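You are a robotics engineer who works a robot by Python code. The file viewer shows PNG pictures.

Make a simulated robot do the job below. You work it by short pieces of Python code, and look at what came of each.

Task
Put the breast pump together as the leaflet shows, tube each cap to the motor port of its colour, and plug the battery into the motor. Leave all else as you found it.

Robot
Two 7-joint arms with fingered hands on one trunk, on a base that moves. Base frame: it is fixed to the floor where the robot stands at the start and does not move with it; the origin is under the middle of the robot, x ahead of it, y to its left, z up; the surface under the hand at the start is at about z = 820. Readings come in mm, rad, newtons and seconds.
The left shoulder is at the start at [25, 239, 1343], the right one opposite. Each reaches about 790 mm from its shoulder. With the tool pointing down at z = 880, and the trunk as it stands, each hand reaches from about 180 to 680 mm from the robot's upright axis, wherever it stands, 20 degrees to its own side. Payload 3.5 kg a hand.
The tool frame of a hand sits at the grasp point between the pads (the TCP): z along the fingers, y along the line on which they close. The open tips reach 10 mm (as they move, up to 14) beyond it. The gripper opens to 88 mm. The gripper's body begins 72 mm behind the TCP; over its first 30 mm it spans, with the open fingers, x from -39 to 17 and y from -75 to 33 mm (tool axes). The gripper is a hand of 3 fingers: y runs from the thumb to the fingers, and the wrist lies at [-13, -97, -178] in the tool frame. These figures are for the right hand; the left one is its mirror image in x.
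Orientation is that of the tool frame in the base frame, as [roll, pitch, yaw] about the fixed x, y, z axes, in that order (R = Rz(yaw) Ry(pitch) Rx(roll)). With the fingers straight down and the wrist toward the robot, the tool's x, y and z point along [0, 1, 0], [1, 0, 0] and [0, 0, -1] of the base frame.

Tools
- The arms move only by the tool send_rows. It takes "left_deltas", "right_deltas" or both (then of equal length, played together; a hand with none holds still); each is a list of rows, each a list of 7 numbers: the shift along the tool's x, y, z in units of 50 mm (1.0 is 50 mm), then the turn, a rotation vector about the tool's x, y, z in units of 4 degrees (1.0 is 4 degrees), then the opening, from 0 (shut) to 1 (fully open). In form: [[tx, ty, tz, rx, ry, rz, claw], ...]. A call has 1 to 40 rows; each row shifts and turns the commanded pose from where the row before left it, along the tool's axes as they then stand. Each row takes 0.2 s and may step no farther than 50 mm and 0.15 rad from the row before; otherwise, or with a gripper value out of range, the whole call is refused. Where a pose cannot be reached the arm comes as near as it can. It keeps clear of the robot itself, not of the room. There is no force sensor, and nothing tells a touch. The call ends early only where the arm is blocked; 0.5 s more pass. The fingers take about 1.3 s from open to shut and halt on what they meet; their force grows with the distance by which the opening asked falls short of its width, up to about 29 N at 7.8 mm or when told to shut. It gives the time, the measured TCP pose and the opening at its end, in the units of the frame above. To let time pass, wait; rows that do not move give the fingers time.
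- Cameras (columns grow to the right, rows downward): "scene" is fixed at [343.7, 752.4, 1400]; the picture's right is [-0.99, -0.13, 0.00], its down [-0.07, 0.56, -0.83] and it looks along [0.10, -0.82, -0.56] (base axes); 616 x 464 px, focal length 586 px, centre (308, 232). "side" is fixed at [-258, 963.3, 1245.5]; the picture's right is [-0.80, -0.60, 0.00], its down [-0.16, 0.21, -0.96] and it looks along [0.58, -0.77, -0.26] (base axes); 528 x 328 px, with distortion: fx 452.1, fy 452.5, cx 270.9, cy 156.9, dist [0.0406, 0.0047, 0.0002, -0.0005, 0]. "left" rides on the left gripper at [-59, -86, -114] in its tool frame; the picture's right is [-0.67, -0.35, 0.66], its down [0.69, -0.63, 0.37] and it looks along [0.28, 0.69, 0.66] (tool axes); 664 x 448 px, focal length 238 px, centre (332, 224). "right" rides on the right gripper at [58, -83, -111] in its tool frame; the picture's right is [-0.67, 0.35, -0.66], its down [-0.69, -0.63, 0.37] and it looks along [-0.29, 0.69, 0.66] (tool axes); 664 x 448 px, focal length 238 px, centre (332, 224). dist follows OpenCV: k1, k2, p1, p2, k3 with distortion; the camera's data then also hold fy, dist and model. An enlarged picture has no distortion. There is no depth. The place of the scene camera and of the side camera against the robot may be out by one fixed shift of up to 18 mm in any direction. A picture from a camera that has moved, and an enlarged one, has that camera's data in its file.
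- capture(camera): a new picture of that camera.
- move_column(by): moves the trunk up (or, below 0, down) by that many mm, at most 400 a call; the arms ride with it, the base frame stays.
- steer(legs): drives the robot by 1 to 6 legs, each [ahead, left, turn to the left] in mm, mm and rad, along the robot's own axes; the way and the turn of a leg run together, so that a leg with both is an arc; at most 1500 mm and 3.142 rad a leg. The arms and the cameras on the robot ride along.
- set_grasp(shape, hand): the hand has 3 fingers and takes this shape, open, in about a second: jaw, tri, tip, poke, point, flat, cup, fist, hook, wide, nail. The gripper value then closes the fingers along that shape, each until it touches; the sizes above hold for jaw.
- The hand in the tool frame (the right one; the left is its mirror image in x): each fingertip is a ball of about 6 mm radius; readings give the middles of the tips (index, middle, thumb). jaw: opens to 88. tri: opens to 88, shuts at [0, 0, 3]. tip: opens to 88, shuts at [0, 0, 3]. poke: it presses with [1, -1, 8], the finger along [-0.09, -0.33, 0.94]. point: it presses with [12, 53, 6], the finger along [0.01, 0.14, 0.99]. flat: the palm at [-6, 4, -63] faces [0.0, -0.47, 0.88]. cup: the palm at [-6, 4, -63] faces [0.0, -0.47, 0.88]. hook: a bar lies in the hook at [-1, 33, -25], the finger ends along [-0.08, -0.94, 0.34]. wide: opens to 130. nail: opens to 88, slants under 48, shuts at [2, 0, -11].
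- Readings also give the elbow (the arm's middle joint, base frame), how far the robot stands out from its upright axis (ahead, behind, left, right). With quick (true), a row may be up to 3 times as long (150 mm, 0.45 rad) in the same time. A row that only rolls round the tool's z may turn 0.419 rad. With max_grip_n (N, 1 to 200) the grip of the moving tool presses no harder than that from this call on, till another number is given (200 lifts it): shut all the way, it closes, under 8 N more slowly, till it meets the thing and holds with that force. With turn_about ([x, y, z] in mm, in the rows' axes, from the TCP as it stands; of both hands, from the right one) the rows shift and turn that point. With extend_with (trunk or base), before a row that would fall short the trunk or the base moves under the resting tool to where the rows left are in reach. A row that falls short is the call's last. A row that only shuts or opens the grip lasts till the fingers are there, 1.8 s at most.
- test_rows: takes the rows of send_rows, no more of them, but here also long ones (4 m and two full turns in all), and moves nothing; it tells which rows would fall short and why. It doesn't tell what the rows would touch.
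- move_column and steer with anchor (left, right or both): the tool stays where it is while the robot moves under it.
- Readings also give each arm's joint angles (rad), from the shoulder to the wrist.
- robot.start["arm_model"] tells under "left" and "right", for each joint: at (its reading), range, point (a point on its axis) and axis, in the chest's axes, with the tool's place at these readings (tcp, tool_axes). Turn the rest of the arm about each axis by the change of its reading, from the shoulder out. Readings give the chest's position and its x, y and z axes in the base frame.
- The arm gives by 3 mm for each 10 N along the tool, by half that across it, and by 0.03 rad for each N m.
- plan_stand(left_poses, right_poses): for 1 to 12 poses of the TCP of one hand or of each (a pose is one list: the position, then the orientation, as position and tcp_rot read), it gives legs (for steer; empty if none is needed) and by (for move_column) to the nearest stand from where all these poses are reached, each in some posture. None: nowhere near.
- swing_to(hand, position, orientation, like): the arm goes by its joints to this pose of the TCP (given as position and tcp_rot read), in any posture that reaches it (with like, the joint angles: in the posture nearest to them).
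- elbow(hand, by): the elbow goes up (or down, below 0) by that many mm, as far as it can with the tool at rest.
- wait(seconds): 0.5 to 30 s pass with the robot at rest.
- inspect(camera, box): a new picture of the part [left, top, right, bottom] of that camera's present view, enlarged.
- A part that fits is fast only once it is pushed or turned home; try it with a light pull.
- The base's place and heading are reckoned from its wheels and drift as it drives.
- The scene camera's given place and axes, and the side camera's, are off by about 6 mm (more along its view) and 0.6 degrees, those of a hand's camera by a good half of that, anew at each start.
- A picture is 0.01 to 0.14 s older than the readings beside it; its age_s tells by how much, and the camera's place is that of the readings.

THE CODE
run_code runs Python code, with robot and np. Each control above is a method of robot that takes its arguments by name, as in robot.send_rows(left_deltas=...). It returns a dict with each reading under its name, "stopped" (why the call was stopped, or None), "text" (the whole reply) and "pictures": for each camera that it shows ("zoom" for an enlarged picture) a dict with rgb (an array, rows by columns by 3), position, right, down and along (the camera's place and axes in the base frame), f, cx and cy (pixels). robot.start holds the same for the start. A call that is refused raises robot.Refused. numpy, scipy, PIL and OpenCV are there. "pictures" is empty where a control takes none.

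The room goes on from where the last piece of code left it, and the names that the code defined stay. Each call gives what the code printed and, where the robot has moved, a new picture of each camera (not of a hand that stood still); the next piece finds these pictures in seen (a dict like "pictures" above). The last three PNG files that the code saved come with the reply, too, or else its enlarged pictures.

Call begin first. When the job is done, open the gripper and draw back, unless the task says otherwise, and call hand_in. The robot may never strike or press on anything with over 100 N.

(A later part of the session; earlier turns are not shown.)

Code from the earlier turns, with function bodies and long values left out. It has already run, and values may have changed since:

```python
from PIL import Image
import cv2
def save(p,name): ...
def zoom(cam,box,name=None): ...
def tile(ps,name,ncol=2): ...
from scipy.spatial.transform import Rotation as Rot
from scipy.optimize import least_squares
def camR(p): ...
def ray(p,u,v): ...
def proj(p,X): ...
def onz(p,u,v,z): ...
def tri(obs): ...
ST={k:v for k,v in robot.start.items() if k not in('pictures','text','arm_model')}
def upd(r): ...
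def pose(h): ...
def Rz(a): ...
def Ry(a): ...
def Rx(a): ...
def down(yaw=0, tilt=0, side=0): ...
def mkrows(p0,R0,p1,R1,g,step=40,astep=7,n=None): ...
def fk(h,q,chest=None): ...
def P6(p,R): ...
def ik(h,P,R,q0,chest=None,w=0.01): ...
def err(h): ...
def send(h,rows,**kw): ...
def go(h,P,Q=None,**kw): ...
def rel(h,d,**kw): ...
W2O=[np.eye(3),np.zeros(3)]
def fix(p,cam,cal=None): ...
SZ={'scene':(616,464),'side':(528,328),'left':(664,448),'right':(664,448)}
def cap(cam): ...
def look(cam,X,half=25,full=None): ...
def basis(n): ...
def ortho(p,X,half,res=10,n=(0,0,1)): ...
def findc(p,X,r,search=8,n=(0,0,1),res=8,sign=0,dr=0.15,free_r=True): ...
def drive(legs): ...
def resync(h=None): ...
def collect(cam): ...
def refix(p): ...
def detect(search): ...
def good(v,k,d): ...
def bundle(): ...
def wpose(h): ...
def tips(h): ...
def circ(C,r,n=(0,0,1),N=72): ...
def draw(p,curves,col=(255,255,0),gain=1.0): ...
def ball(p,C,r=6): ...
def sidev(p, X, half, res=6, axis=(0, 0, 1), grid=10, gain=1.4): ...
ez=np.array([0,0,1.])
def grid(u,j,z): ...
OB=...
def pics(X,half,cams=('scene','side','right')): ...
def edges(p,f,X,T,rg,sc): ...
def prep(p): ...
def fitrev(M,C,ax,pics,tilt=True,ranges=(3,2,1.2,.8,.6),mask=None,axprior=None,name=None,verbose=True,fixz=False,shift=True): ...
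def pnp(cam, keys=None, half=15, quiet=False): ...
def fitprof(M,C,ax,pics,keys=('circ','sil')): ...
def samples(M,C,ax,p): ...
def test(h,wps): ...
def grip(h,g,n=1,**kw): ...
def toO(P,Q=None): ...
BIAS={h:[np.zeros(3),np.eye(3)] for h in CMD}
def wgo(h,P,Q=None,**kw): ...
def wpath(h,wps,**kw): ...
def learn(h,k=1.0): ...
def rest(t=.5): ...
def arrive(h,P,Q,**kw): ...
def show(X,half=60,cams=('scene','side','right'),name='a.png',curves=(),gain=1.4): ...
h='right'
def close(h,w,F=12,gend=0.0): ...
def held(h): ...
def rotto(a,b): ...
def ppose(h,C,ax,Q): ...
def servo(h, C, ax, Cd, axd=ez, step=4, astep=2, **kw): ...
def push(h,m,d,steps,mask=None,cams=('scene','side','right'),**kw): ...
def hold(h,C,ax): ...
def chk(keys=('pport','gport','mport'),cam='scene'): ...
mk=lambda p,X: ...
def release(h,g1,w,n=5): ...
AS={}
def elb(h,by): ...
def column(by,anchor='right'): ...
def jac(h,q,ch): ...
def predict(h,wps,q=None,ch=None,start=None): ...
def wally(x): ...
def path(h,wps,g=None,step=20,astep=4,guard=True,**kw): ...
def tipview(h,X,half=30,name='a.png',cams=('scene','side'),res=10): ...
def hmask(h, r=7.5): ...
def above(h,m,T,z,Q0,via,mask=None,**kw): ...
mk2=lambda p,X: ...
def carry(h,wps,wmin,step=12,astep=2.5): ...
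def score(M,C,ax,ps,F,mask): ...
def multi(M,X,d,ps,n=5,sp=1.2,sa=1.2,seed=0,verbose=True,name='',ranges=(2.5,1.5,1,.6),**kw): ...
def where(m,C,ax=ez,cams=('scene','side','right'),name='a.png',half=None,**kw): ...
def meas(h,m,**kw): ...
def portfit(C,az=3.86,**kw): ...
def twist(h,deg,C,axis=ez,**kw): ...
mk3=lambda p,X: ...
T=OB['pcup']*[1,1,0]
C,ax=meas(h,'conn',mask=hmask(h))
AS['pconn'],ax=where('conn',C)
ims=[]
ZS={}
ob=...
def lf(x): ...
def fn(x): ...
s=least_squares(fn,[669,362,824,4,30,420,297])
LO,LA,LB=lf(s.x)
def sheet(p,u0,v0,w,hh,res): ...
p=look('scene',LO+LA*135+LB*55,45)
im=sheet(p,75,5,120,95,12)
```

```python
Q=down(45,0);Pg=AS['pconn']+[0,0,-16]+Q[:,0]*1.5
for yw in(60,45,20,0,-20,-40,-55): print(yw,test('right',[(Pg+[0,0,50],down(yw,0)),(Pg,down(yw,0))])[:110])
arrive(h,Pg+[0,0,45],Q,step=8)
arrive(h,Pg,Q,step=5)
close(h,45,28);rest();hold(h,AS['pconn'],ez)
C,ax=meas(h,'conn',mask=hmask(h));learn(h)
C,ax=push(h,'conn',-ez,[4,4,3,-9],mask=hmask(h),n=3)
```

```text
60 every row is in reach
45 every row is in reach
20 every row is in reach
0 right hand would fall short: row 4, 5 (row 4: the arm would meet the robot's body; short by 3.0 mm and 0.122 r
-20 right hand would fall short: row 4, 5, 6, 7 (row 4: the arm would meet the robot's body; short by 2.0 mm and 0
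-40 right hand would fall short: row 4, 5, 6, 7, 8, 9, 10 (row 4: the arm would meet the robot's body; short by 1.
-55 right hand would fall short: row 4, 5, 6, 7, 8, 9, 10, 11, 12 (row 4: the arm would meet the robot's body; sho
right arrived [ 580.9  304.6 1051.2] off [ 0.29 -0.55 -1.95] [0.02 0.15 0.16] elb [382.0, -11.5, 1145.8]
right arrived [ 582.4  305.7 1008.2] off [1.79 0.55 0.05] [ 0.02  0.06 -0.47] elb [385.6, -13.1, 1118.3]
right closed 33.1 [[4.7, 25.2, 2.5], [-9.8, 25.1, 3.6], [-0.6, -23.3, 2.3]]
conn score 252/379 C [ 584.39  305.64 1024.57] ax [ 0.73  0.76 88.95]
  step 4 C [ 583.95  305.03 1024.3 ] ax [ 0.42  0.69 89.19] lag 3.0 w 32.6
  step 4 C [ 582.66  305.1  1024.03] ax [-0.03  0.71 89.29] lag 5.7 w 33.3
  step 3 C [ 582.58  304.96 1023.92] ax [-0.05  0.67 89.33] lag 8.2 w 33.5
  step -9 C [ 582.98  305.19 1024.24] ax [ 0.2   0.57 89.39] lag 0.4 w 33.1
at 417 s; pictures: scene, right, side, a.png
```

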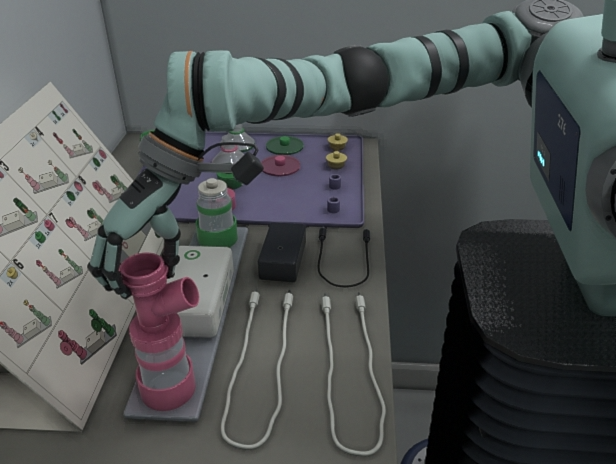

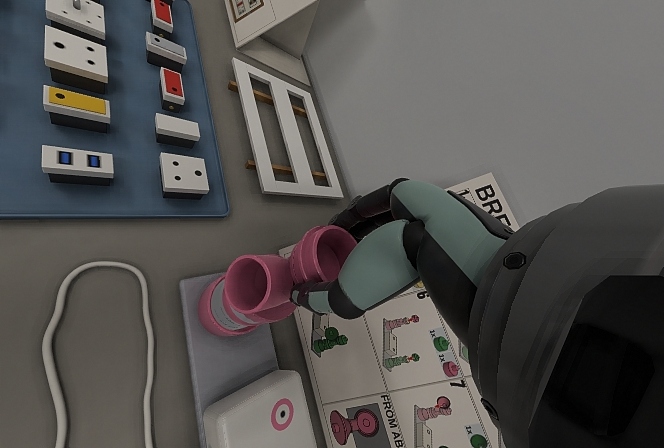

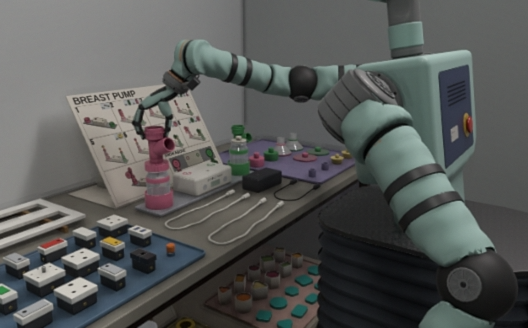

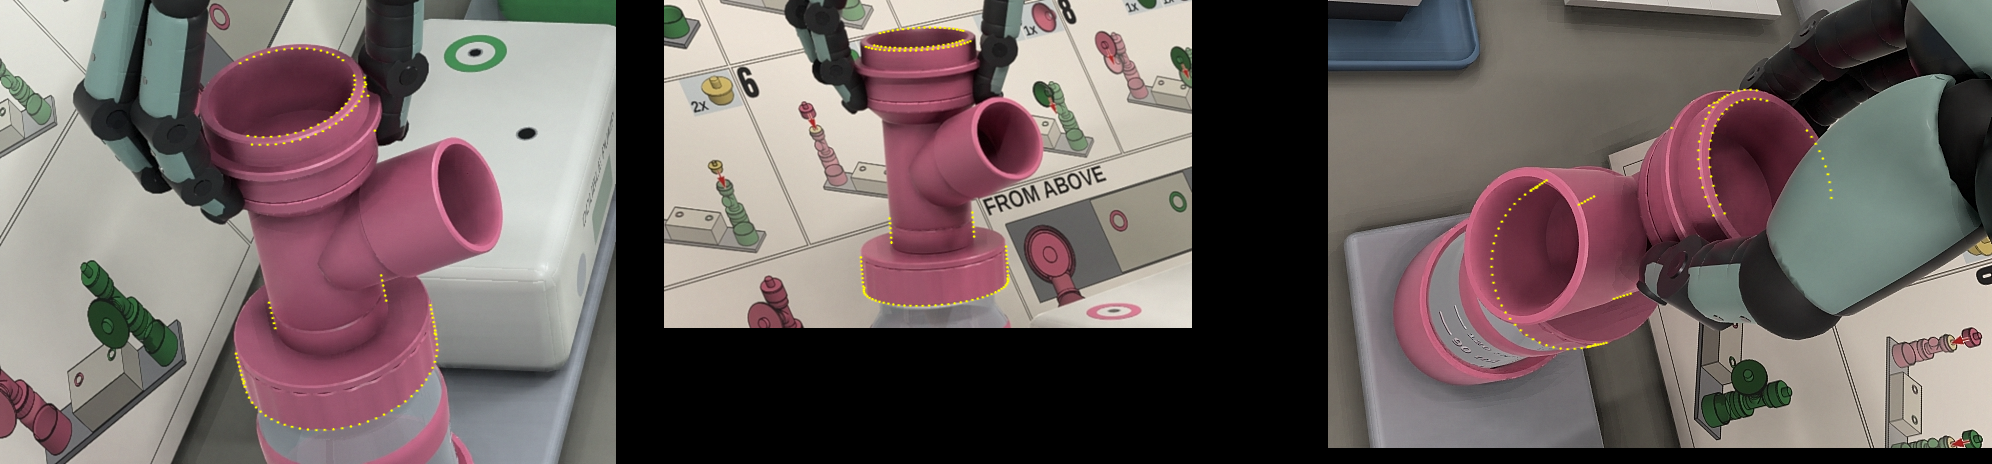

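```python
def unwrap(cam,B,z0=868,z1=900,r=28,res=3,span=80):
    p=look(cam,[B[0],B[1],(z0+z1)/2],35);v=p['position']-B;a0=np.round(np.degrees(np.arctan2(v[1],v[0]))/10)*10
    an=a0+np.arange(-span*res,span*res)/res;zz=np.arange(z1,z0,-1/6)
    P=np.stack([B[0]+r*np.cos(np.radians(an))[None]+0*zz[:,None],B[1]+r*np.sin(np.radians(an))[None]+0*zz[:,None],zz[:,None]+0*an[None]],-1)
    uv=(proj(p,P)-.5).astype(np.float32);im=np.clip(cv2.remap(np.asarray(p['rgb']).astype(np.uint8),uv[...,0],uv[...,1],cv2.INTER_CUBIC)*1.4,0,255).astype(np.uint8)
    for a in np.arange(a0-span,a0+span,10):
        x=int((a-a0+span)*res);cv2.line(im,(x,0),(x,10),(255,255,0))
        if a%20==0: cv2.putText(im,'%d'%(a%360),(x+1,22),0,.38,(255,255,0))
    return im
ims=[unwrap(c,C,860,898) for c in('scene','side','right')]
C,ax=push(h,'conn',-ez,[2],mask=hmask(h),n=3)
twist(h,-25,C,astep=2.5)
C,ax=meas(h,'conn',mask=hmask(h));portfit(C,-21)
ims+=[unwrap(c,C,860,898) for c in('scene','side','right')];tile(ims,'c.png',3)
```

```text
step 2 C [ 583.38  305.1  1024.16] ax [ 0.33  0.54 89.36] lag 2.0 w 33.0
conn score 230/378 C [ 583.45  305.02 1024.08] ax [ 0.38  0.32 89.51]
port score 271/354 C [538.68 319.89 990.29] ax [-58.74  16.75  25.56]
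  port az by place -18.4 by axis -18.6 r 47.2 dz -33.8
at 421 s; pictures: scene, right, side, a.png, b.png, c.png
```

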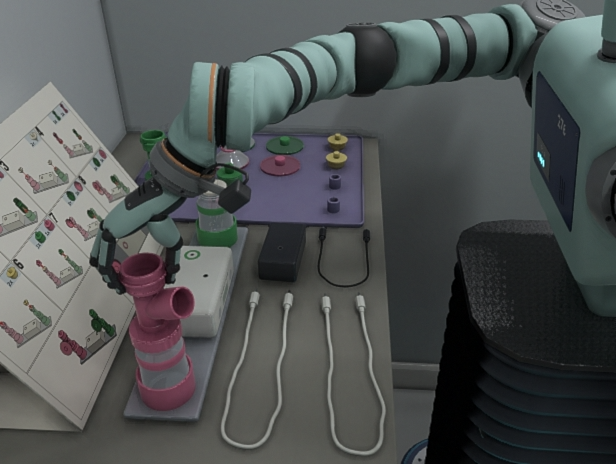

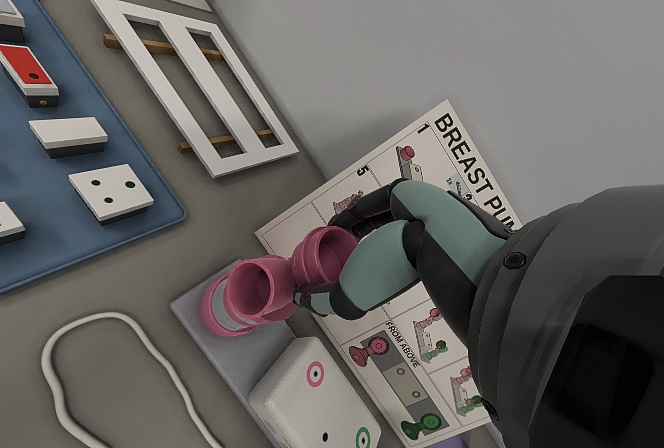

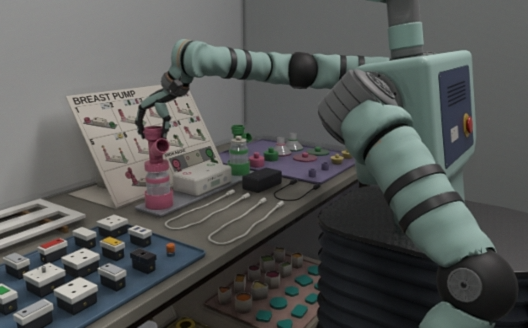

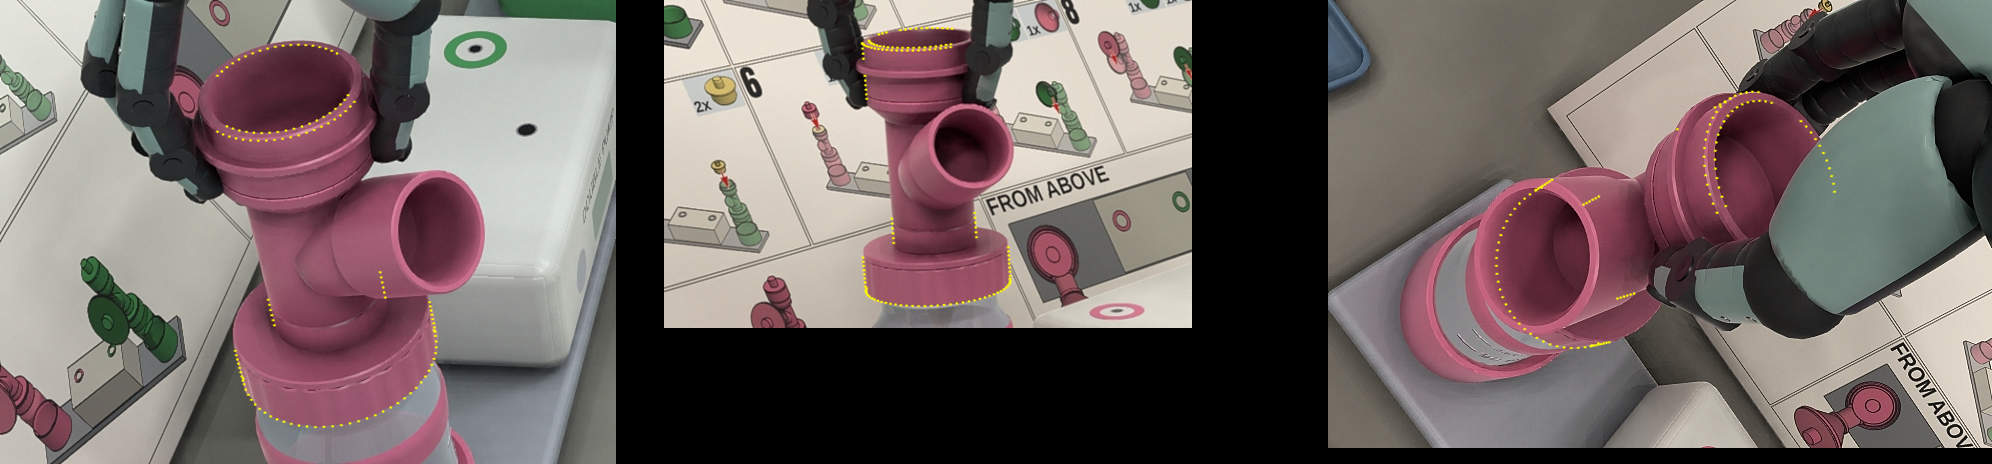

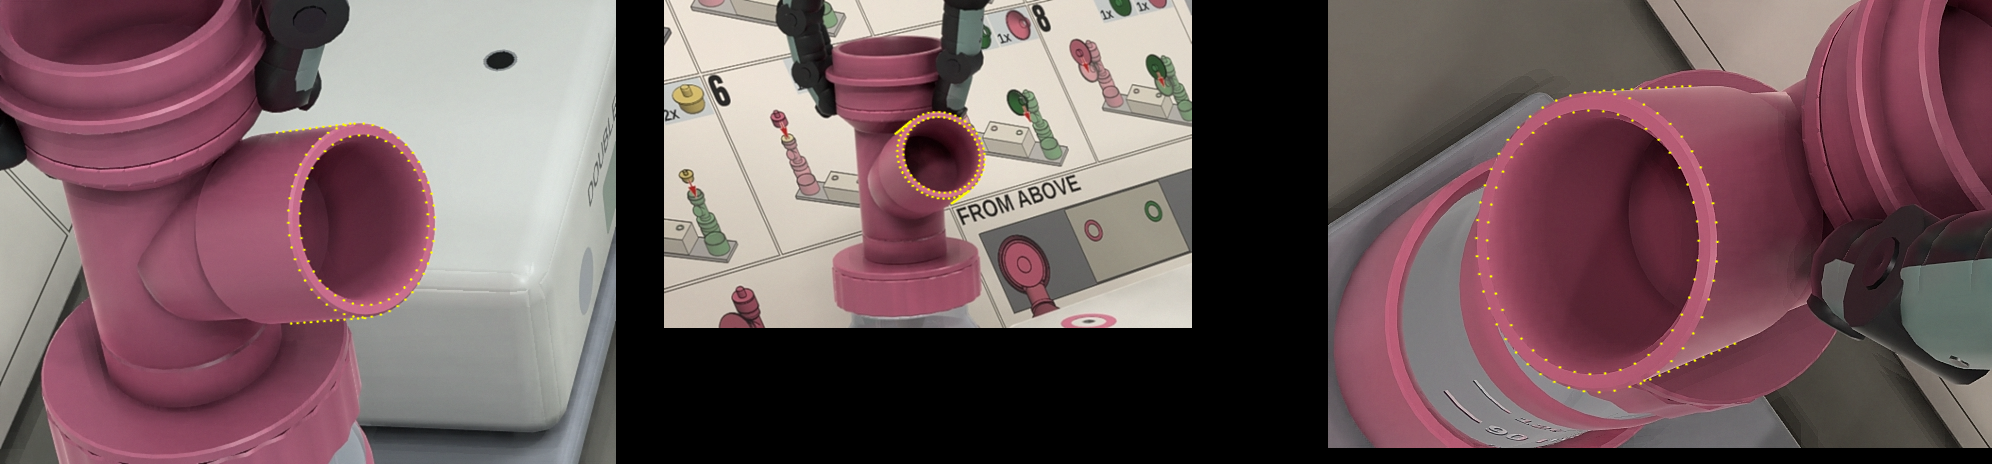

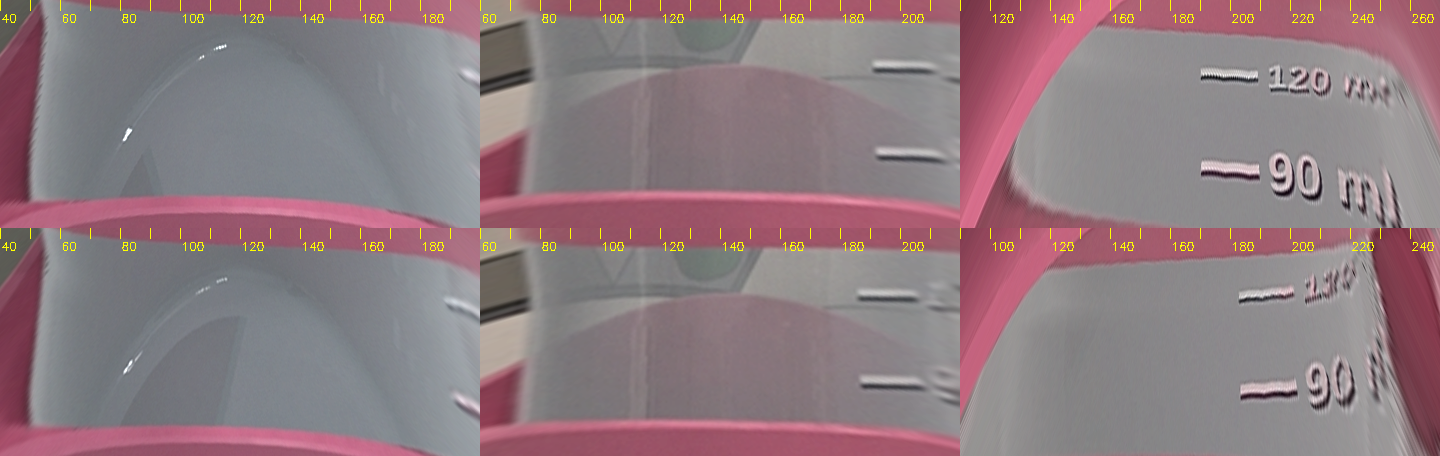

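```python
C,ax=push(h,'conn',ez,[2],mask=hmask(h),n=3)
release(h,.72,42,8)
rel(h,[0,0,35],step=4);rest()
AS['pconn'],ax=where('conn',C)
Pg=AS['pconn']+[0,0,-16]
for yw in(10,15,75,90,105,120): print(yw,test('right',[(Pg+[0,0,35],down(yw,0)),(Pg,down(yw,0))])[:110])
HS=np.array([[0,0,1.],[0,1,0],[-1,0,0]])
def shake(yaw,pitch): return Rz(yaw)@Ry(pitch)@HS
QL=shake(-25,25);PL=AS['pconn']*[1,1,0]+[0,0,888]+QL[:,2]*4
wpL=[([120,570,760],down(20,10)),([200,570,960],down(25,20)),([330,480,1030],shake(0,50)),(PL-QL[:,2]*110,QL),(PL,QL)]
print(test('left',wpL));o=predict('left',wpL)
for x in o[::8]+[o[-1]]: print(*x)
```

```text
step 2 C [ 583.03  304.51 1024.32] ax [ 0.23  0.22 89.68] lag 0.0 w 32.8
right open 60.7
right at [ 579.5  305.6 1042.1] err [-1.96 -1.    1.82] [0.07 0.03 0.32] w 60.7 elb [375.3, -2.1, 1175.4]
conn score 351/556 C [ 581.91  304.29 1023.95] ax [-0.06  0.14 89.85]
10 every row is in reach
15 every row is in reach
75 every row is in reach
90 right hand would fall short: row 8, 9 (row 8: the arm is stretched; short by 0.0 mm and 0.052 rad; no clear po
105 right hand would fall short: row 8, 9, 10, 11 (row 8: the arm is stretched; short by 0.0 mm and 0.052 rad; no 
120 right hand would fall short: row 9, 10, 11, 12, 13 (row 9: the arm is stretched; short by 0.0 mm and 0.14 rad;
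left hand would fall short: row 9, 10, 11, 12, 13, 14, 15, 16, 17, 18, 19 (row 9: joint 1, 4 at its end (1 is at the shoulder); short by 27.0 mm and 0.035 rad; another posture of the arm reaches the last pose; with extend_with the robot looks for a place from which the rows are in reach)
[-0.77  0.43  0.01  1.51  0.23  0.22  0.25] [-165.61  410.09  946.97] [-35.89 491.56 703.85]
[-1.01  0.56  0.16  1.94  0.38 -0.03  0.39] [-200.32  432.31 1023.98] [-18.35 516.71 818.21]
[-1.25  0.7   0.41  2.24  0.54 -0.17  0.55] [-209.5   454.75 1107.69] [  0.83 537.29 930.14]
[-1.37  0.68  0.73  2.49  0.69 -0.34  0.73] [-214.92  445.88 1146.92] [  32.32  525.88 1024.23]
[-1.35  0.7   1.06  2.66  0.88 -0.64  1.1 ] [-209.4   456.21 1150.55] [  69.08  504.32 1098.44]
[-1.05  0.92  1.09  2.81  0.99 -1.37  2.02] [-154.3   527.63 1099.98] [ 122.16  451.65 1119.55]
[-0.96  1.47  1.16  2.82  1.42 -1.99  3.17] [ -20.83  603.61 1163.58] [ 182.13  400.89 1146.42]
[-1.03  1.93  1.01  2.72  1.2  -1.92  3.73] [ 103.86  599.15 1216.42] [ 229.77  363.04 1111.65]
[-1.23  2.38  0.9   2.47  0.68 -1.79  4.08] [ 225.47  549.04 1214.79] [ 279.85  336.39 1029.32]
[-1.35  2.72  0.95  2.08  0.57 -1.65  4.17] [ 299.99  484.11 1180.8 ] [359.44 301.15 967.35]
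[-1.38  2.84  0.96  1.91  0.57 -1.57  4.15] [ 318.62  457.69 1167.38] [393.32 285.35 949.92]
at 428 s; pictures: scene, right, side, a.png
```

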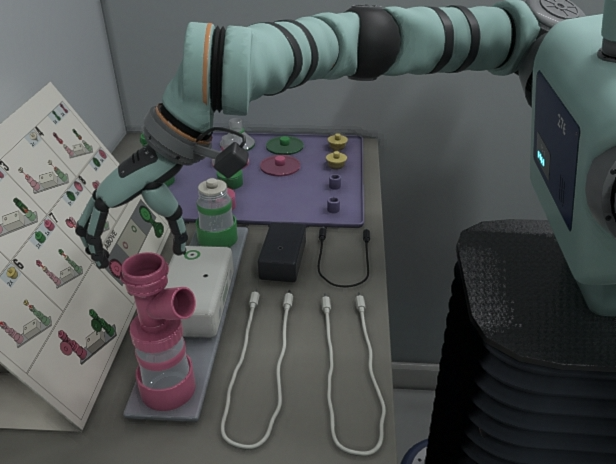

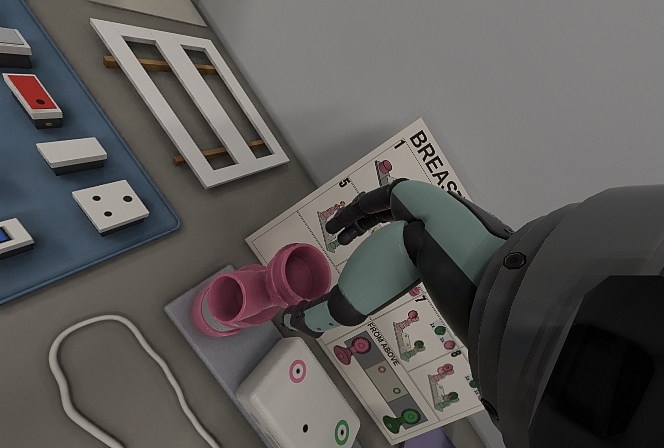

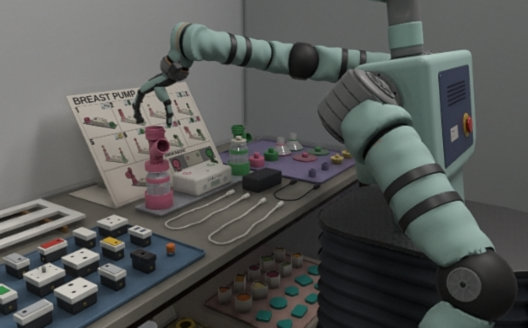

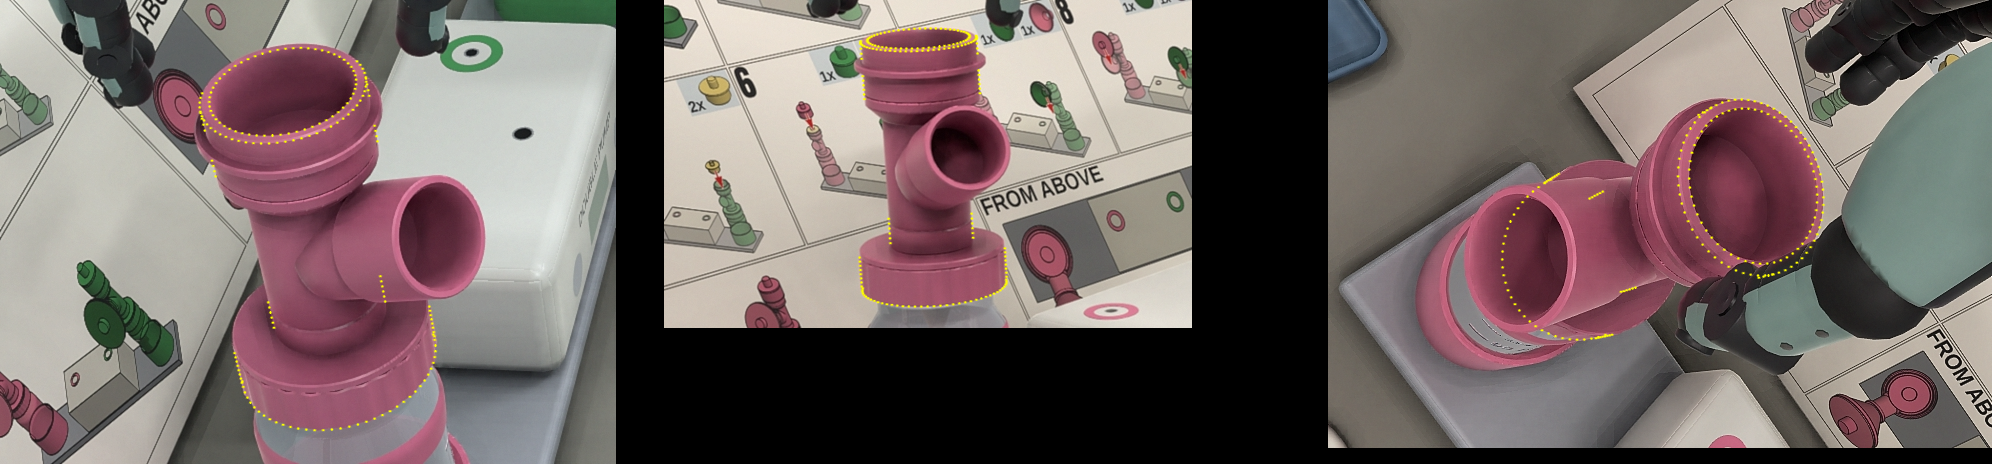

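```python
rel(h,[0,0,35],step=10)
wpath(h,[([520,150,1080],down(20,0)),([510,-20,1040],down(15,0))])
column(170)
def drive(legs):
    r=upd(robot.steer(legs=legs));rest();resync()
    for k in BIAS: BIAS[k]=[np.zeros(3),np.eye(3)]
    print('base',ST['robot x, y, heading'],r['stopped'])
drive([[0,90,0]])
def reloc(h,poses,keys):
    A=[];B=[]
    for P,Q in poses:
        wgo(h,P,Q,quiet=True);rest();pnp.search=10;pnp.sig=6;pnp.sigr=.01
        cr=pnp(h,keys);pnp.search=4;pnp.sig=.7;pnp.sigr=.0012
        p,R=pose(h);pw,Rw=wpose(h);D=Rot.from_rotvec(pnp.x[3:]).as_matrix()
        A.append((p,R));B.append((pw+pnp.x[:3],D@Rw))
    yaw=np.mean([Rot.from_matrix(b[1]@a[1].T).as_rotvec()[2] for a,b in zip(A,B)]);O=Rz(np.degrees(yaw))
    t=np.array([b[0]-O@a[0] for a,b in zip(A,B)]);print('yaw',np.degrees(yaw),'t',t)
    W2O[0]=O;W2O[1]=t.mean(0)*[1,1,0]
KEYS=['pport','gport','mport','bat','pcap','gcap']
reloc(h,[([500,-20,1040],down(15,0)),([490,-60,1020],down(25,-5)),([480,0,1030],down(20,5)),([500,-40,1010],down(10,0))],KEYS)
```

```text
right at [ 580.   307.2 1074.4] err [-1.46  0.6  -0.88] [0.07 0.03 0.32] w 60.7 elb [363.1, 11.0, 1189.9]
right at [ 510.8  -20.9 1039.1] err [ 1.62 -0.9   0.12] [-0.25  0.04  0.38] w 60.8 elb [360.3, -333.6, 1170.1]
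chest [0.2, 70.5, 1294.5] None [509.0, -19.6, 1039.9] [313.2, -324.1, 1236.8] [84.3, 519.6, 700.6] [-371.0, 83.0]
base [20.2, 164.5, 0.043] None
pnp right ['pport', 'gport', 'mport', 'bat', 'gcap'] [-0.36  1.01 -0.3 ] [-0.07 -0.03 -0.02] res 0.01
pnp right ['pport', 'gport', 'mport', 'bat', 'gcap'] [-0.51 -0.07  0.  ] [ 0.08 -0.07 -0.14] res 0.02
pnp right ['pport', 'gport', 'mport', 'bat', 'gcap'] [-0.68  0.5  -0.6 ] [ 0.07  0.05 -0.04] res 0.02
pnp right ['pport', 'gport', 'mport', 'bat', 'gcap'] [-0.05  0.49  0.35] [-0.05 -0.01 -0.06] res 0.02
yaw -0.0628647380256041 t [[-0.33  1.56 -0.3 ]
 [-0.44  0.47  0.  ]
 [-0.68  1.02 -0.6 ]
 [-0.    1.04  0.35]]
at 447 s; pictures: scene, right, left, side, 1875_zoom.png, 1876_zoom.png, 1877_zoom.png
```

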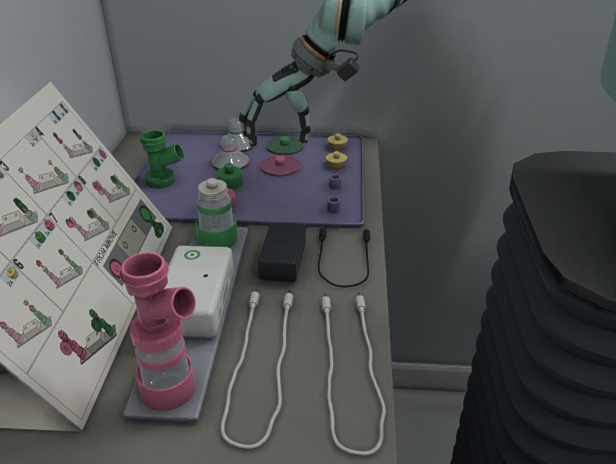

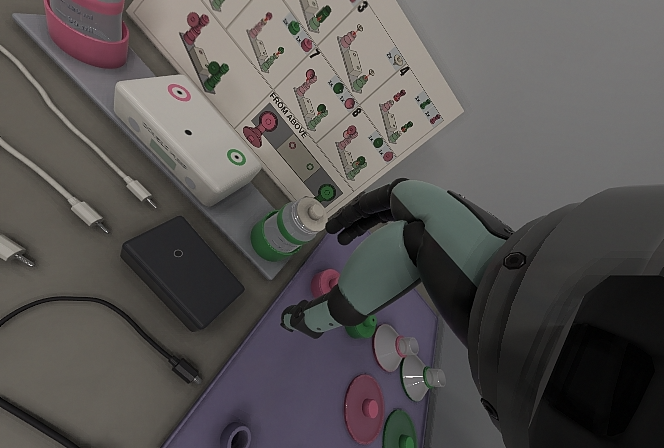

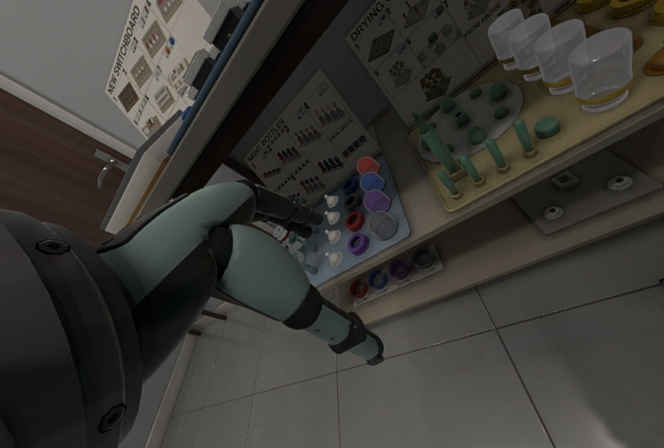

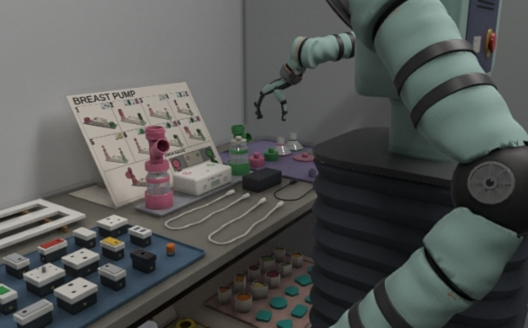

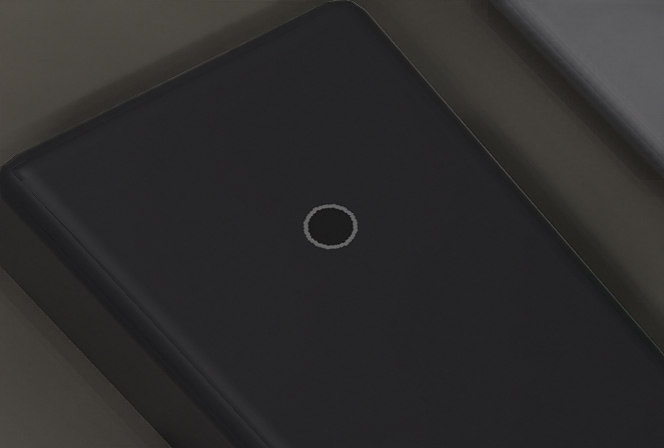

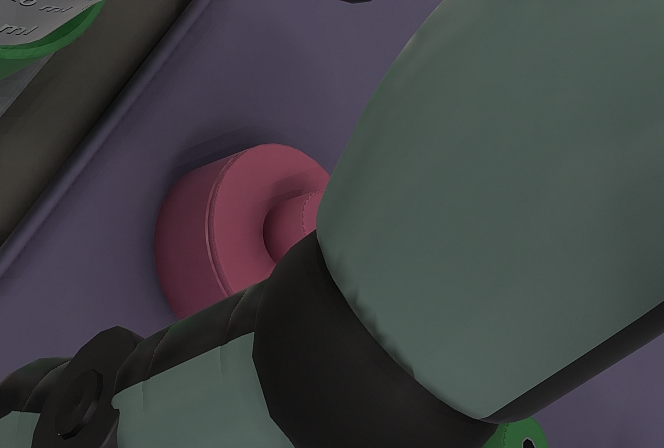

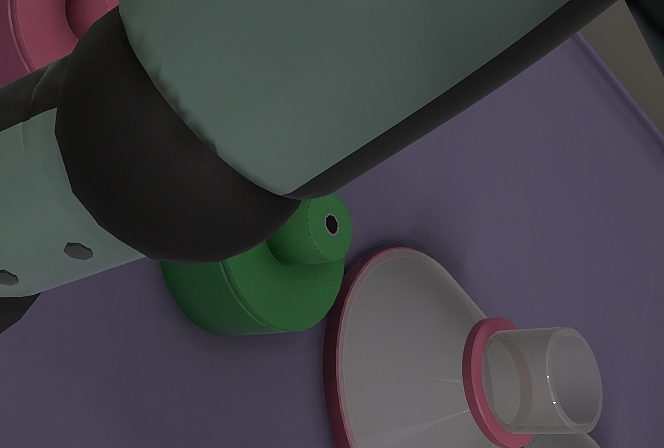

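```python
elb(h,-90)
Pg=AS['pconn']+[0,0,-16]
for yw in(-20,-5,10,75,90,105): print(yw,test('right',[([540,150,1090],down(30,0)),(Pg+[0,0,50],down(35,0)),(Pg,down(yw,0))])[:110])
print(ST['left_position'],ST['left_joint angles'])
wpL=[([130,640,800],down(20,10)),([215,650,1000],down(30,15)),([400,520,1060],down(5,25)),(PL-QL[:,2]*110,QL),(PL,QL)]
print(test('left',wpL));o=predict('left',wpL)
for x in o[::6]+[o[-1]]: print(*x)
```

```text
elbow [219.5, -282.8, 1155.5] [0.569, 0.927, -0.634, 1.998, 1.093, -1.527, 1.237] (array([-0.5,  0.6,  0.6]), array([0.12, 0.29, 0.38]))
-20 every row is in reach
-5 every row is in reach
10 every row is in reach
75 every row is in reach
90 right hand would fall short: row 15, 16 (row 15: the arm is stretched; short by 3.0 mm and 0.07 rad; the last 
105 right hand would fall short: row 16, 17, 18 (row 16: the arm is stretched; short by 5.0 mm and 0.122 rad; the 
[82.3, 612.0, 701.1] [-0.777, 0.438, -0.026, 1.435, 0.241, 0.164, 0.248]
every row is in reach
[-0.79  0.45 -0.01  1.49  0.26  0.11  0.27] [-190.99  504.11 1099.06] [-35.66 584.83 871.17]
[-0.87  0.55  0.08  1.79  0.38 -0.17  0.39] [-206.01  525.83 1128.73] [  0.91 605.31 945.85]
[-0.91  0.53  0.23  2.07  0.46 -0.47  0.52] [-216.04  522.45 1139.28] [  33.29  602.91 1021.24]
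[-0.89  0.54  0.37  2.31  0.56 -0.79  0.71] [-210.79  528.73 1136.96] [  65.67  595.87 1096.57]
[-0.77  0.61  0.43  2.45  0.65 -1.07  0.87] [-180.15  556.54 1123.4 ] [ 104.82  581.05 1151.08]
[-0.54  0.68  0.3   2.46  0.65 -1.17  0.89] [-118.97  584.18 1096.07] [ 158.49  552.64 1163.83]
[-0.28  0.73  0.14  2.41  0.67 -1.23  0.88] [ -42.79  602.88 1078.03] [ 216.31  526.66 1176.15]
[-0.16  0.53  0.02  2.33  0.51 -1.19  0.97] [ -10.76  555.69 1037.15] [ 246.    492.85 1149.81]
[-0.16  0.23 -0.04  2.22  0.25 -1.04  1.1 ] [  -7.91  470.65 1003.14] [ 260.75  449.66 1102.89]
[-0.16 -0.06 -0.05  2.05 -0.02 -0.8   1.24] [ -3.28 382.45 995.92] [ 277.14  400.66 1055.96]
[-0.14 -0.37  0.03  1.84 -0.29 -0.5   1.38] [  13.1   296.38 1013.99] [ 296.04  346.47 1010.83]
[ 0.1  -0.55  0.31  1.5  -0.57 -0.23  1.44] [  73.08  254.57 1038.14] [348.18 306.38 973.22]
[ 0.44 -0.63  0.76  1.2  -0.86  0.01  1.39] [ 135.54  238.07 1067.85] [393.34 285.31 950.  ]
at 448 s; pictures: scene, side
```

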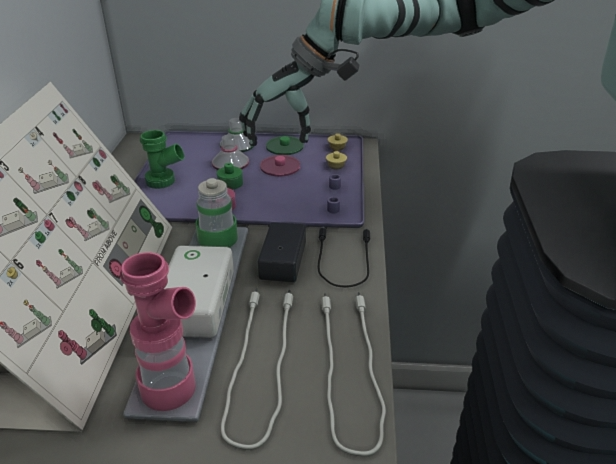

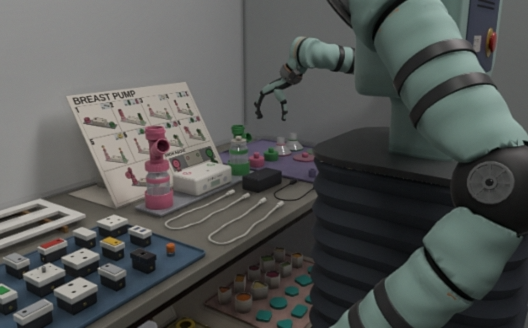

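```python
wpath('left',wpL[:2],step=25);wgo('left',*wpL[2],step=25)
wgo('left',PL-QL[:,2]*130+[0,0,50],QL);print(ST['left_joint angles'])
arrive('left',PL-QL[:,2]*110,QL,step=10);print(ST['left_joint angles'])
```

```text
left at [212.6 648.2 999.7] err [-2.05 -1.01 -0.3 ] [-0.31 -0.03 -0.09] w 87.4 elb [-200.4, 547.2, 1138.1]
left at [ 399.3  519.9 1059.3] err [-0.5   0.48 -0.7 ] [-0.02  0.27  0.05] w 87.4 elb [-17.4, 603.5, 1075.0]
left at [477.6 353.3 992.7] err [-0.8   1.24  1.45] [ 0.33  0.32 -0.02] w 87.4 elb [5.0, 357.6, 996.9]
[-0.152, -0.119, -0.229, 2.023, -0.403, -0.853, 1.995]
left arrived [495.71 344.88 931.9 ] off [ 0.87 -0.02 -0.9 ] [-0.5  -0.37  0.18] elb [25.1, 399.4, 992.5]
[-0.075, 0.016, -0.318, 1.777, -0.634, -0.787, 2.4]
at 463 s; pictures: scene, left, side
```

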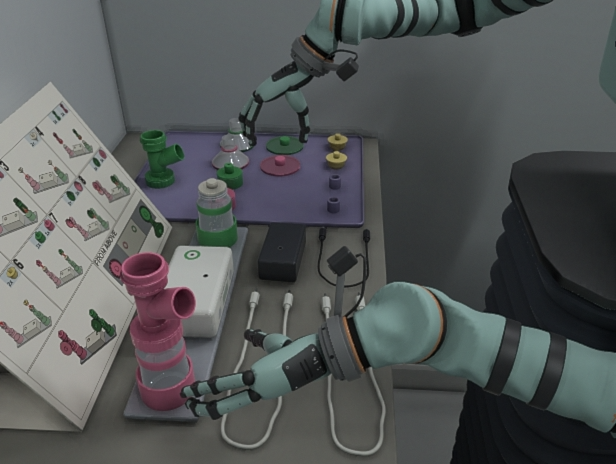

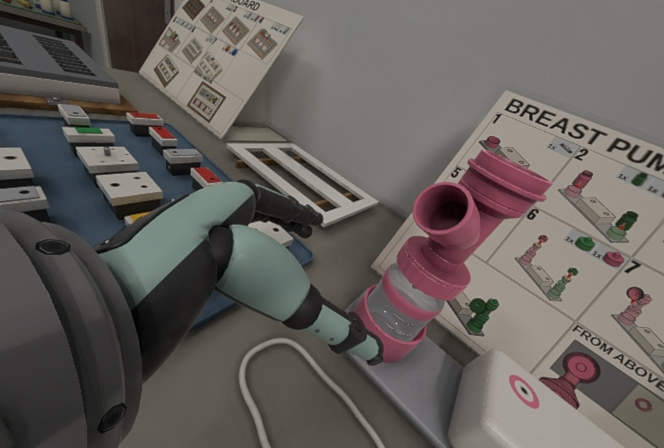

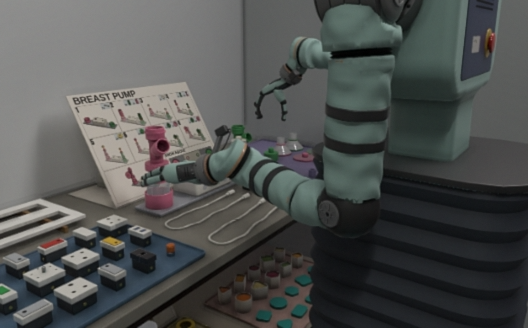

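```python
l='left'
print(test(l,[(PL,QL)]))
arrive(l,PL-QL[:,2]*55,QL,step=8)
print(ST['left_joint angles'])
wgo(l,PL-QL[:,2]*25,QL,step=5)
arrive(l,PL,QL,step=4);print(ST['left_joint angles'],tips(l))
show(PL,70,cams=('scene','side','left'));
```

```text
every row is in reach
left arrived [539.49 324.53 907.8 ] off [-0.53  0.7  -1.75] [ 0.1   0.24 -0.27] elb [70.5, 391.5, 997.0]
[0.082, -0.012, -0.316, 1.534, -0.735, -0.763, 2.527]
left at [564.3 311.  897.5] err [-0.88 -0.   -0.65] [ 0.22  0.27 -0.06] w 87.4 elb [102.8, 390.9, 1001.6]
left arrived [585.97 302.68 886.6 ] off [ 0.77 -0.08  0.29] [-0.26 -0.23  0.2 ] elb [130.6, 383.8, 1010.8]
[0.274, -0.031, -0.335, 1.23, -0.887, -0.754, 2.784] [[609.56 344.99 890.41]
 [606.09 348.21 876.3 ]
 [565.88 256.88 886.93]]
at 471 s; pictures: scene, left, side, a.png
```

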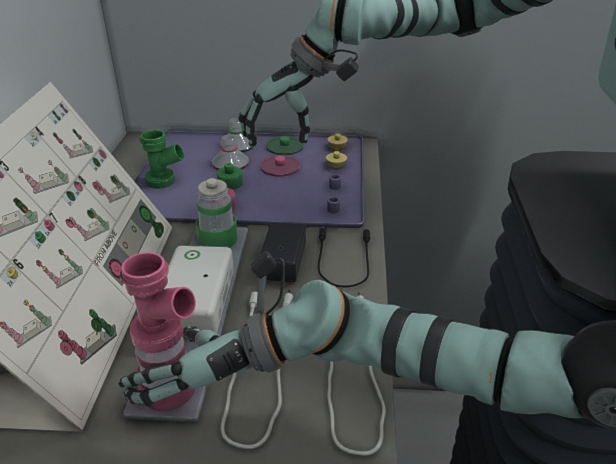

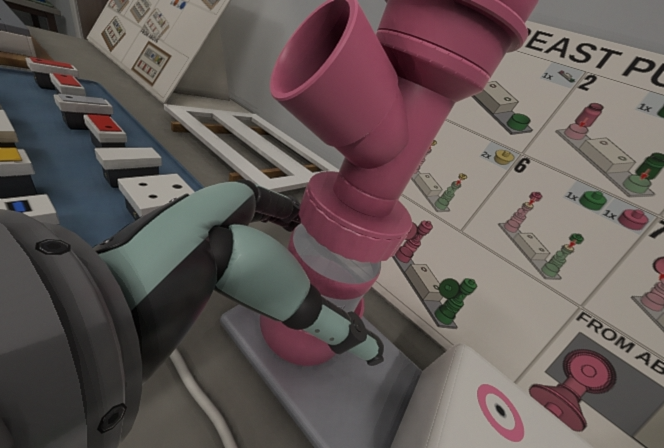

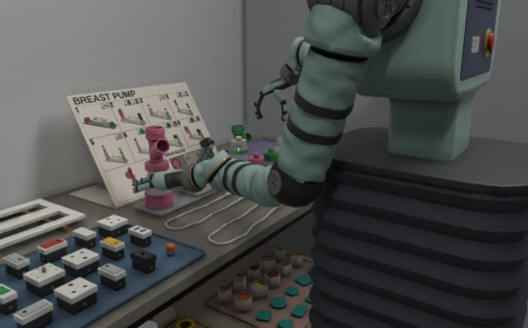

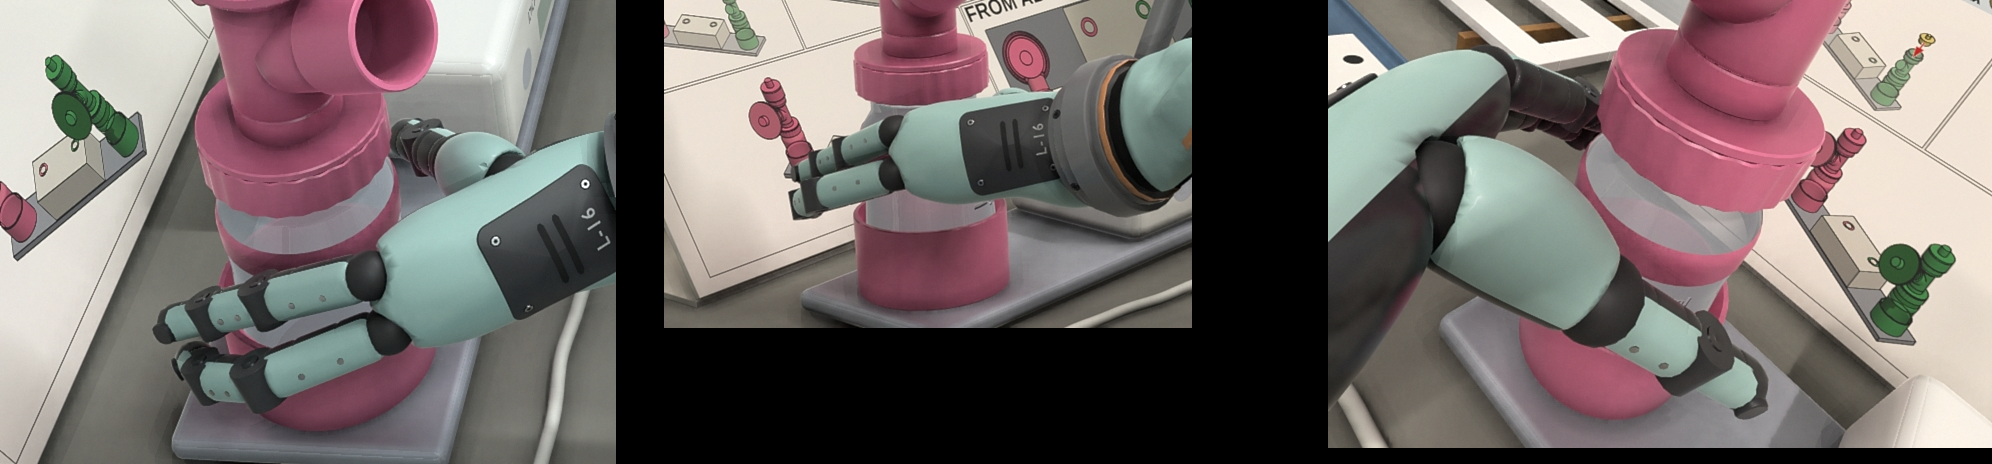

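```python
rel(l,[-1.5,0.5,1.2],quiet=True)
close(l,56,28);rest()
AS['pconn'],ax=where('conn',AS['pconn'],cams=('scene','side','left'));portfit(AS['pconn'],-18,cams=('scene','side','left'));print(err(l))
```

```text
left closed 42.3 [[-3.5, 31.7, 3.3], [8.9, 31.0, 2.9], [-0.1, -29.0, 2.3]]
conn score 275/476 C [ 583.75  305.85 1023.93] ax [-0.12  0.41 89.58]
port score 254/354 C [538.85 319.51 989.81] ax [-60.28  14.85  25.11]
  port az by place -16.9 by axis -16.4 r 46.9 dz -34.1
(array([-0.46,  0.67, -0.4 ]), array([-0.04,  0.03,  0.15]))
at 476 s; pictures: scene, left, side, a.png, b.png
```

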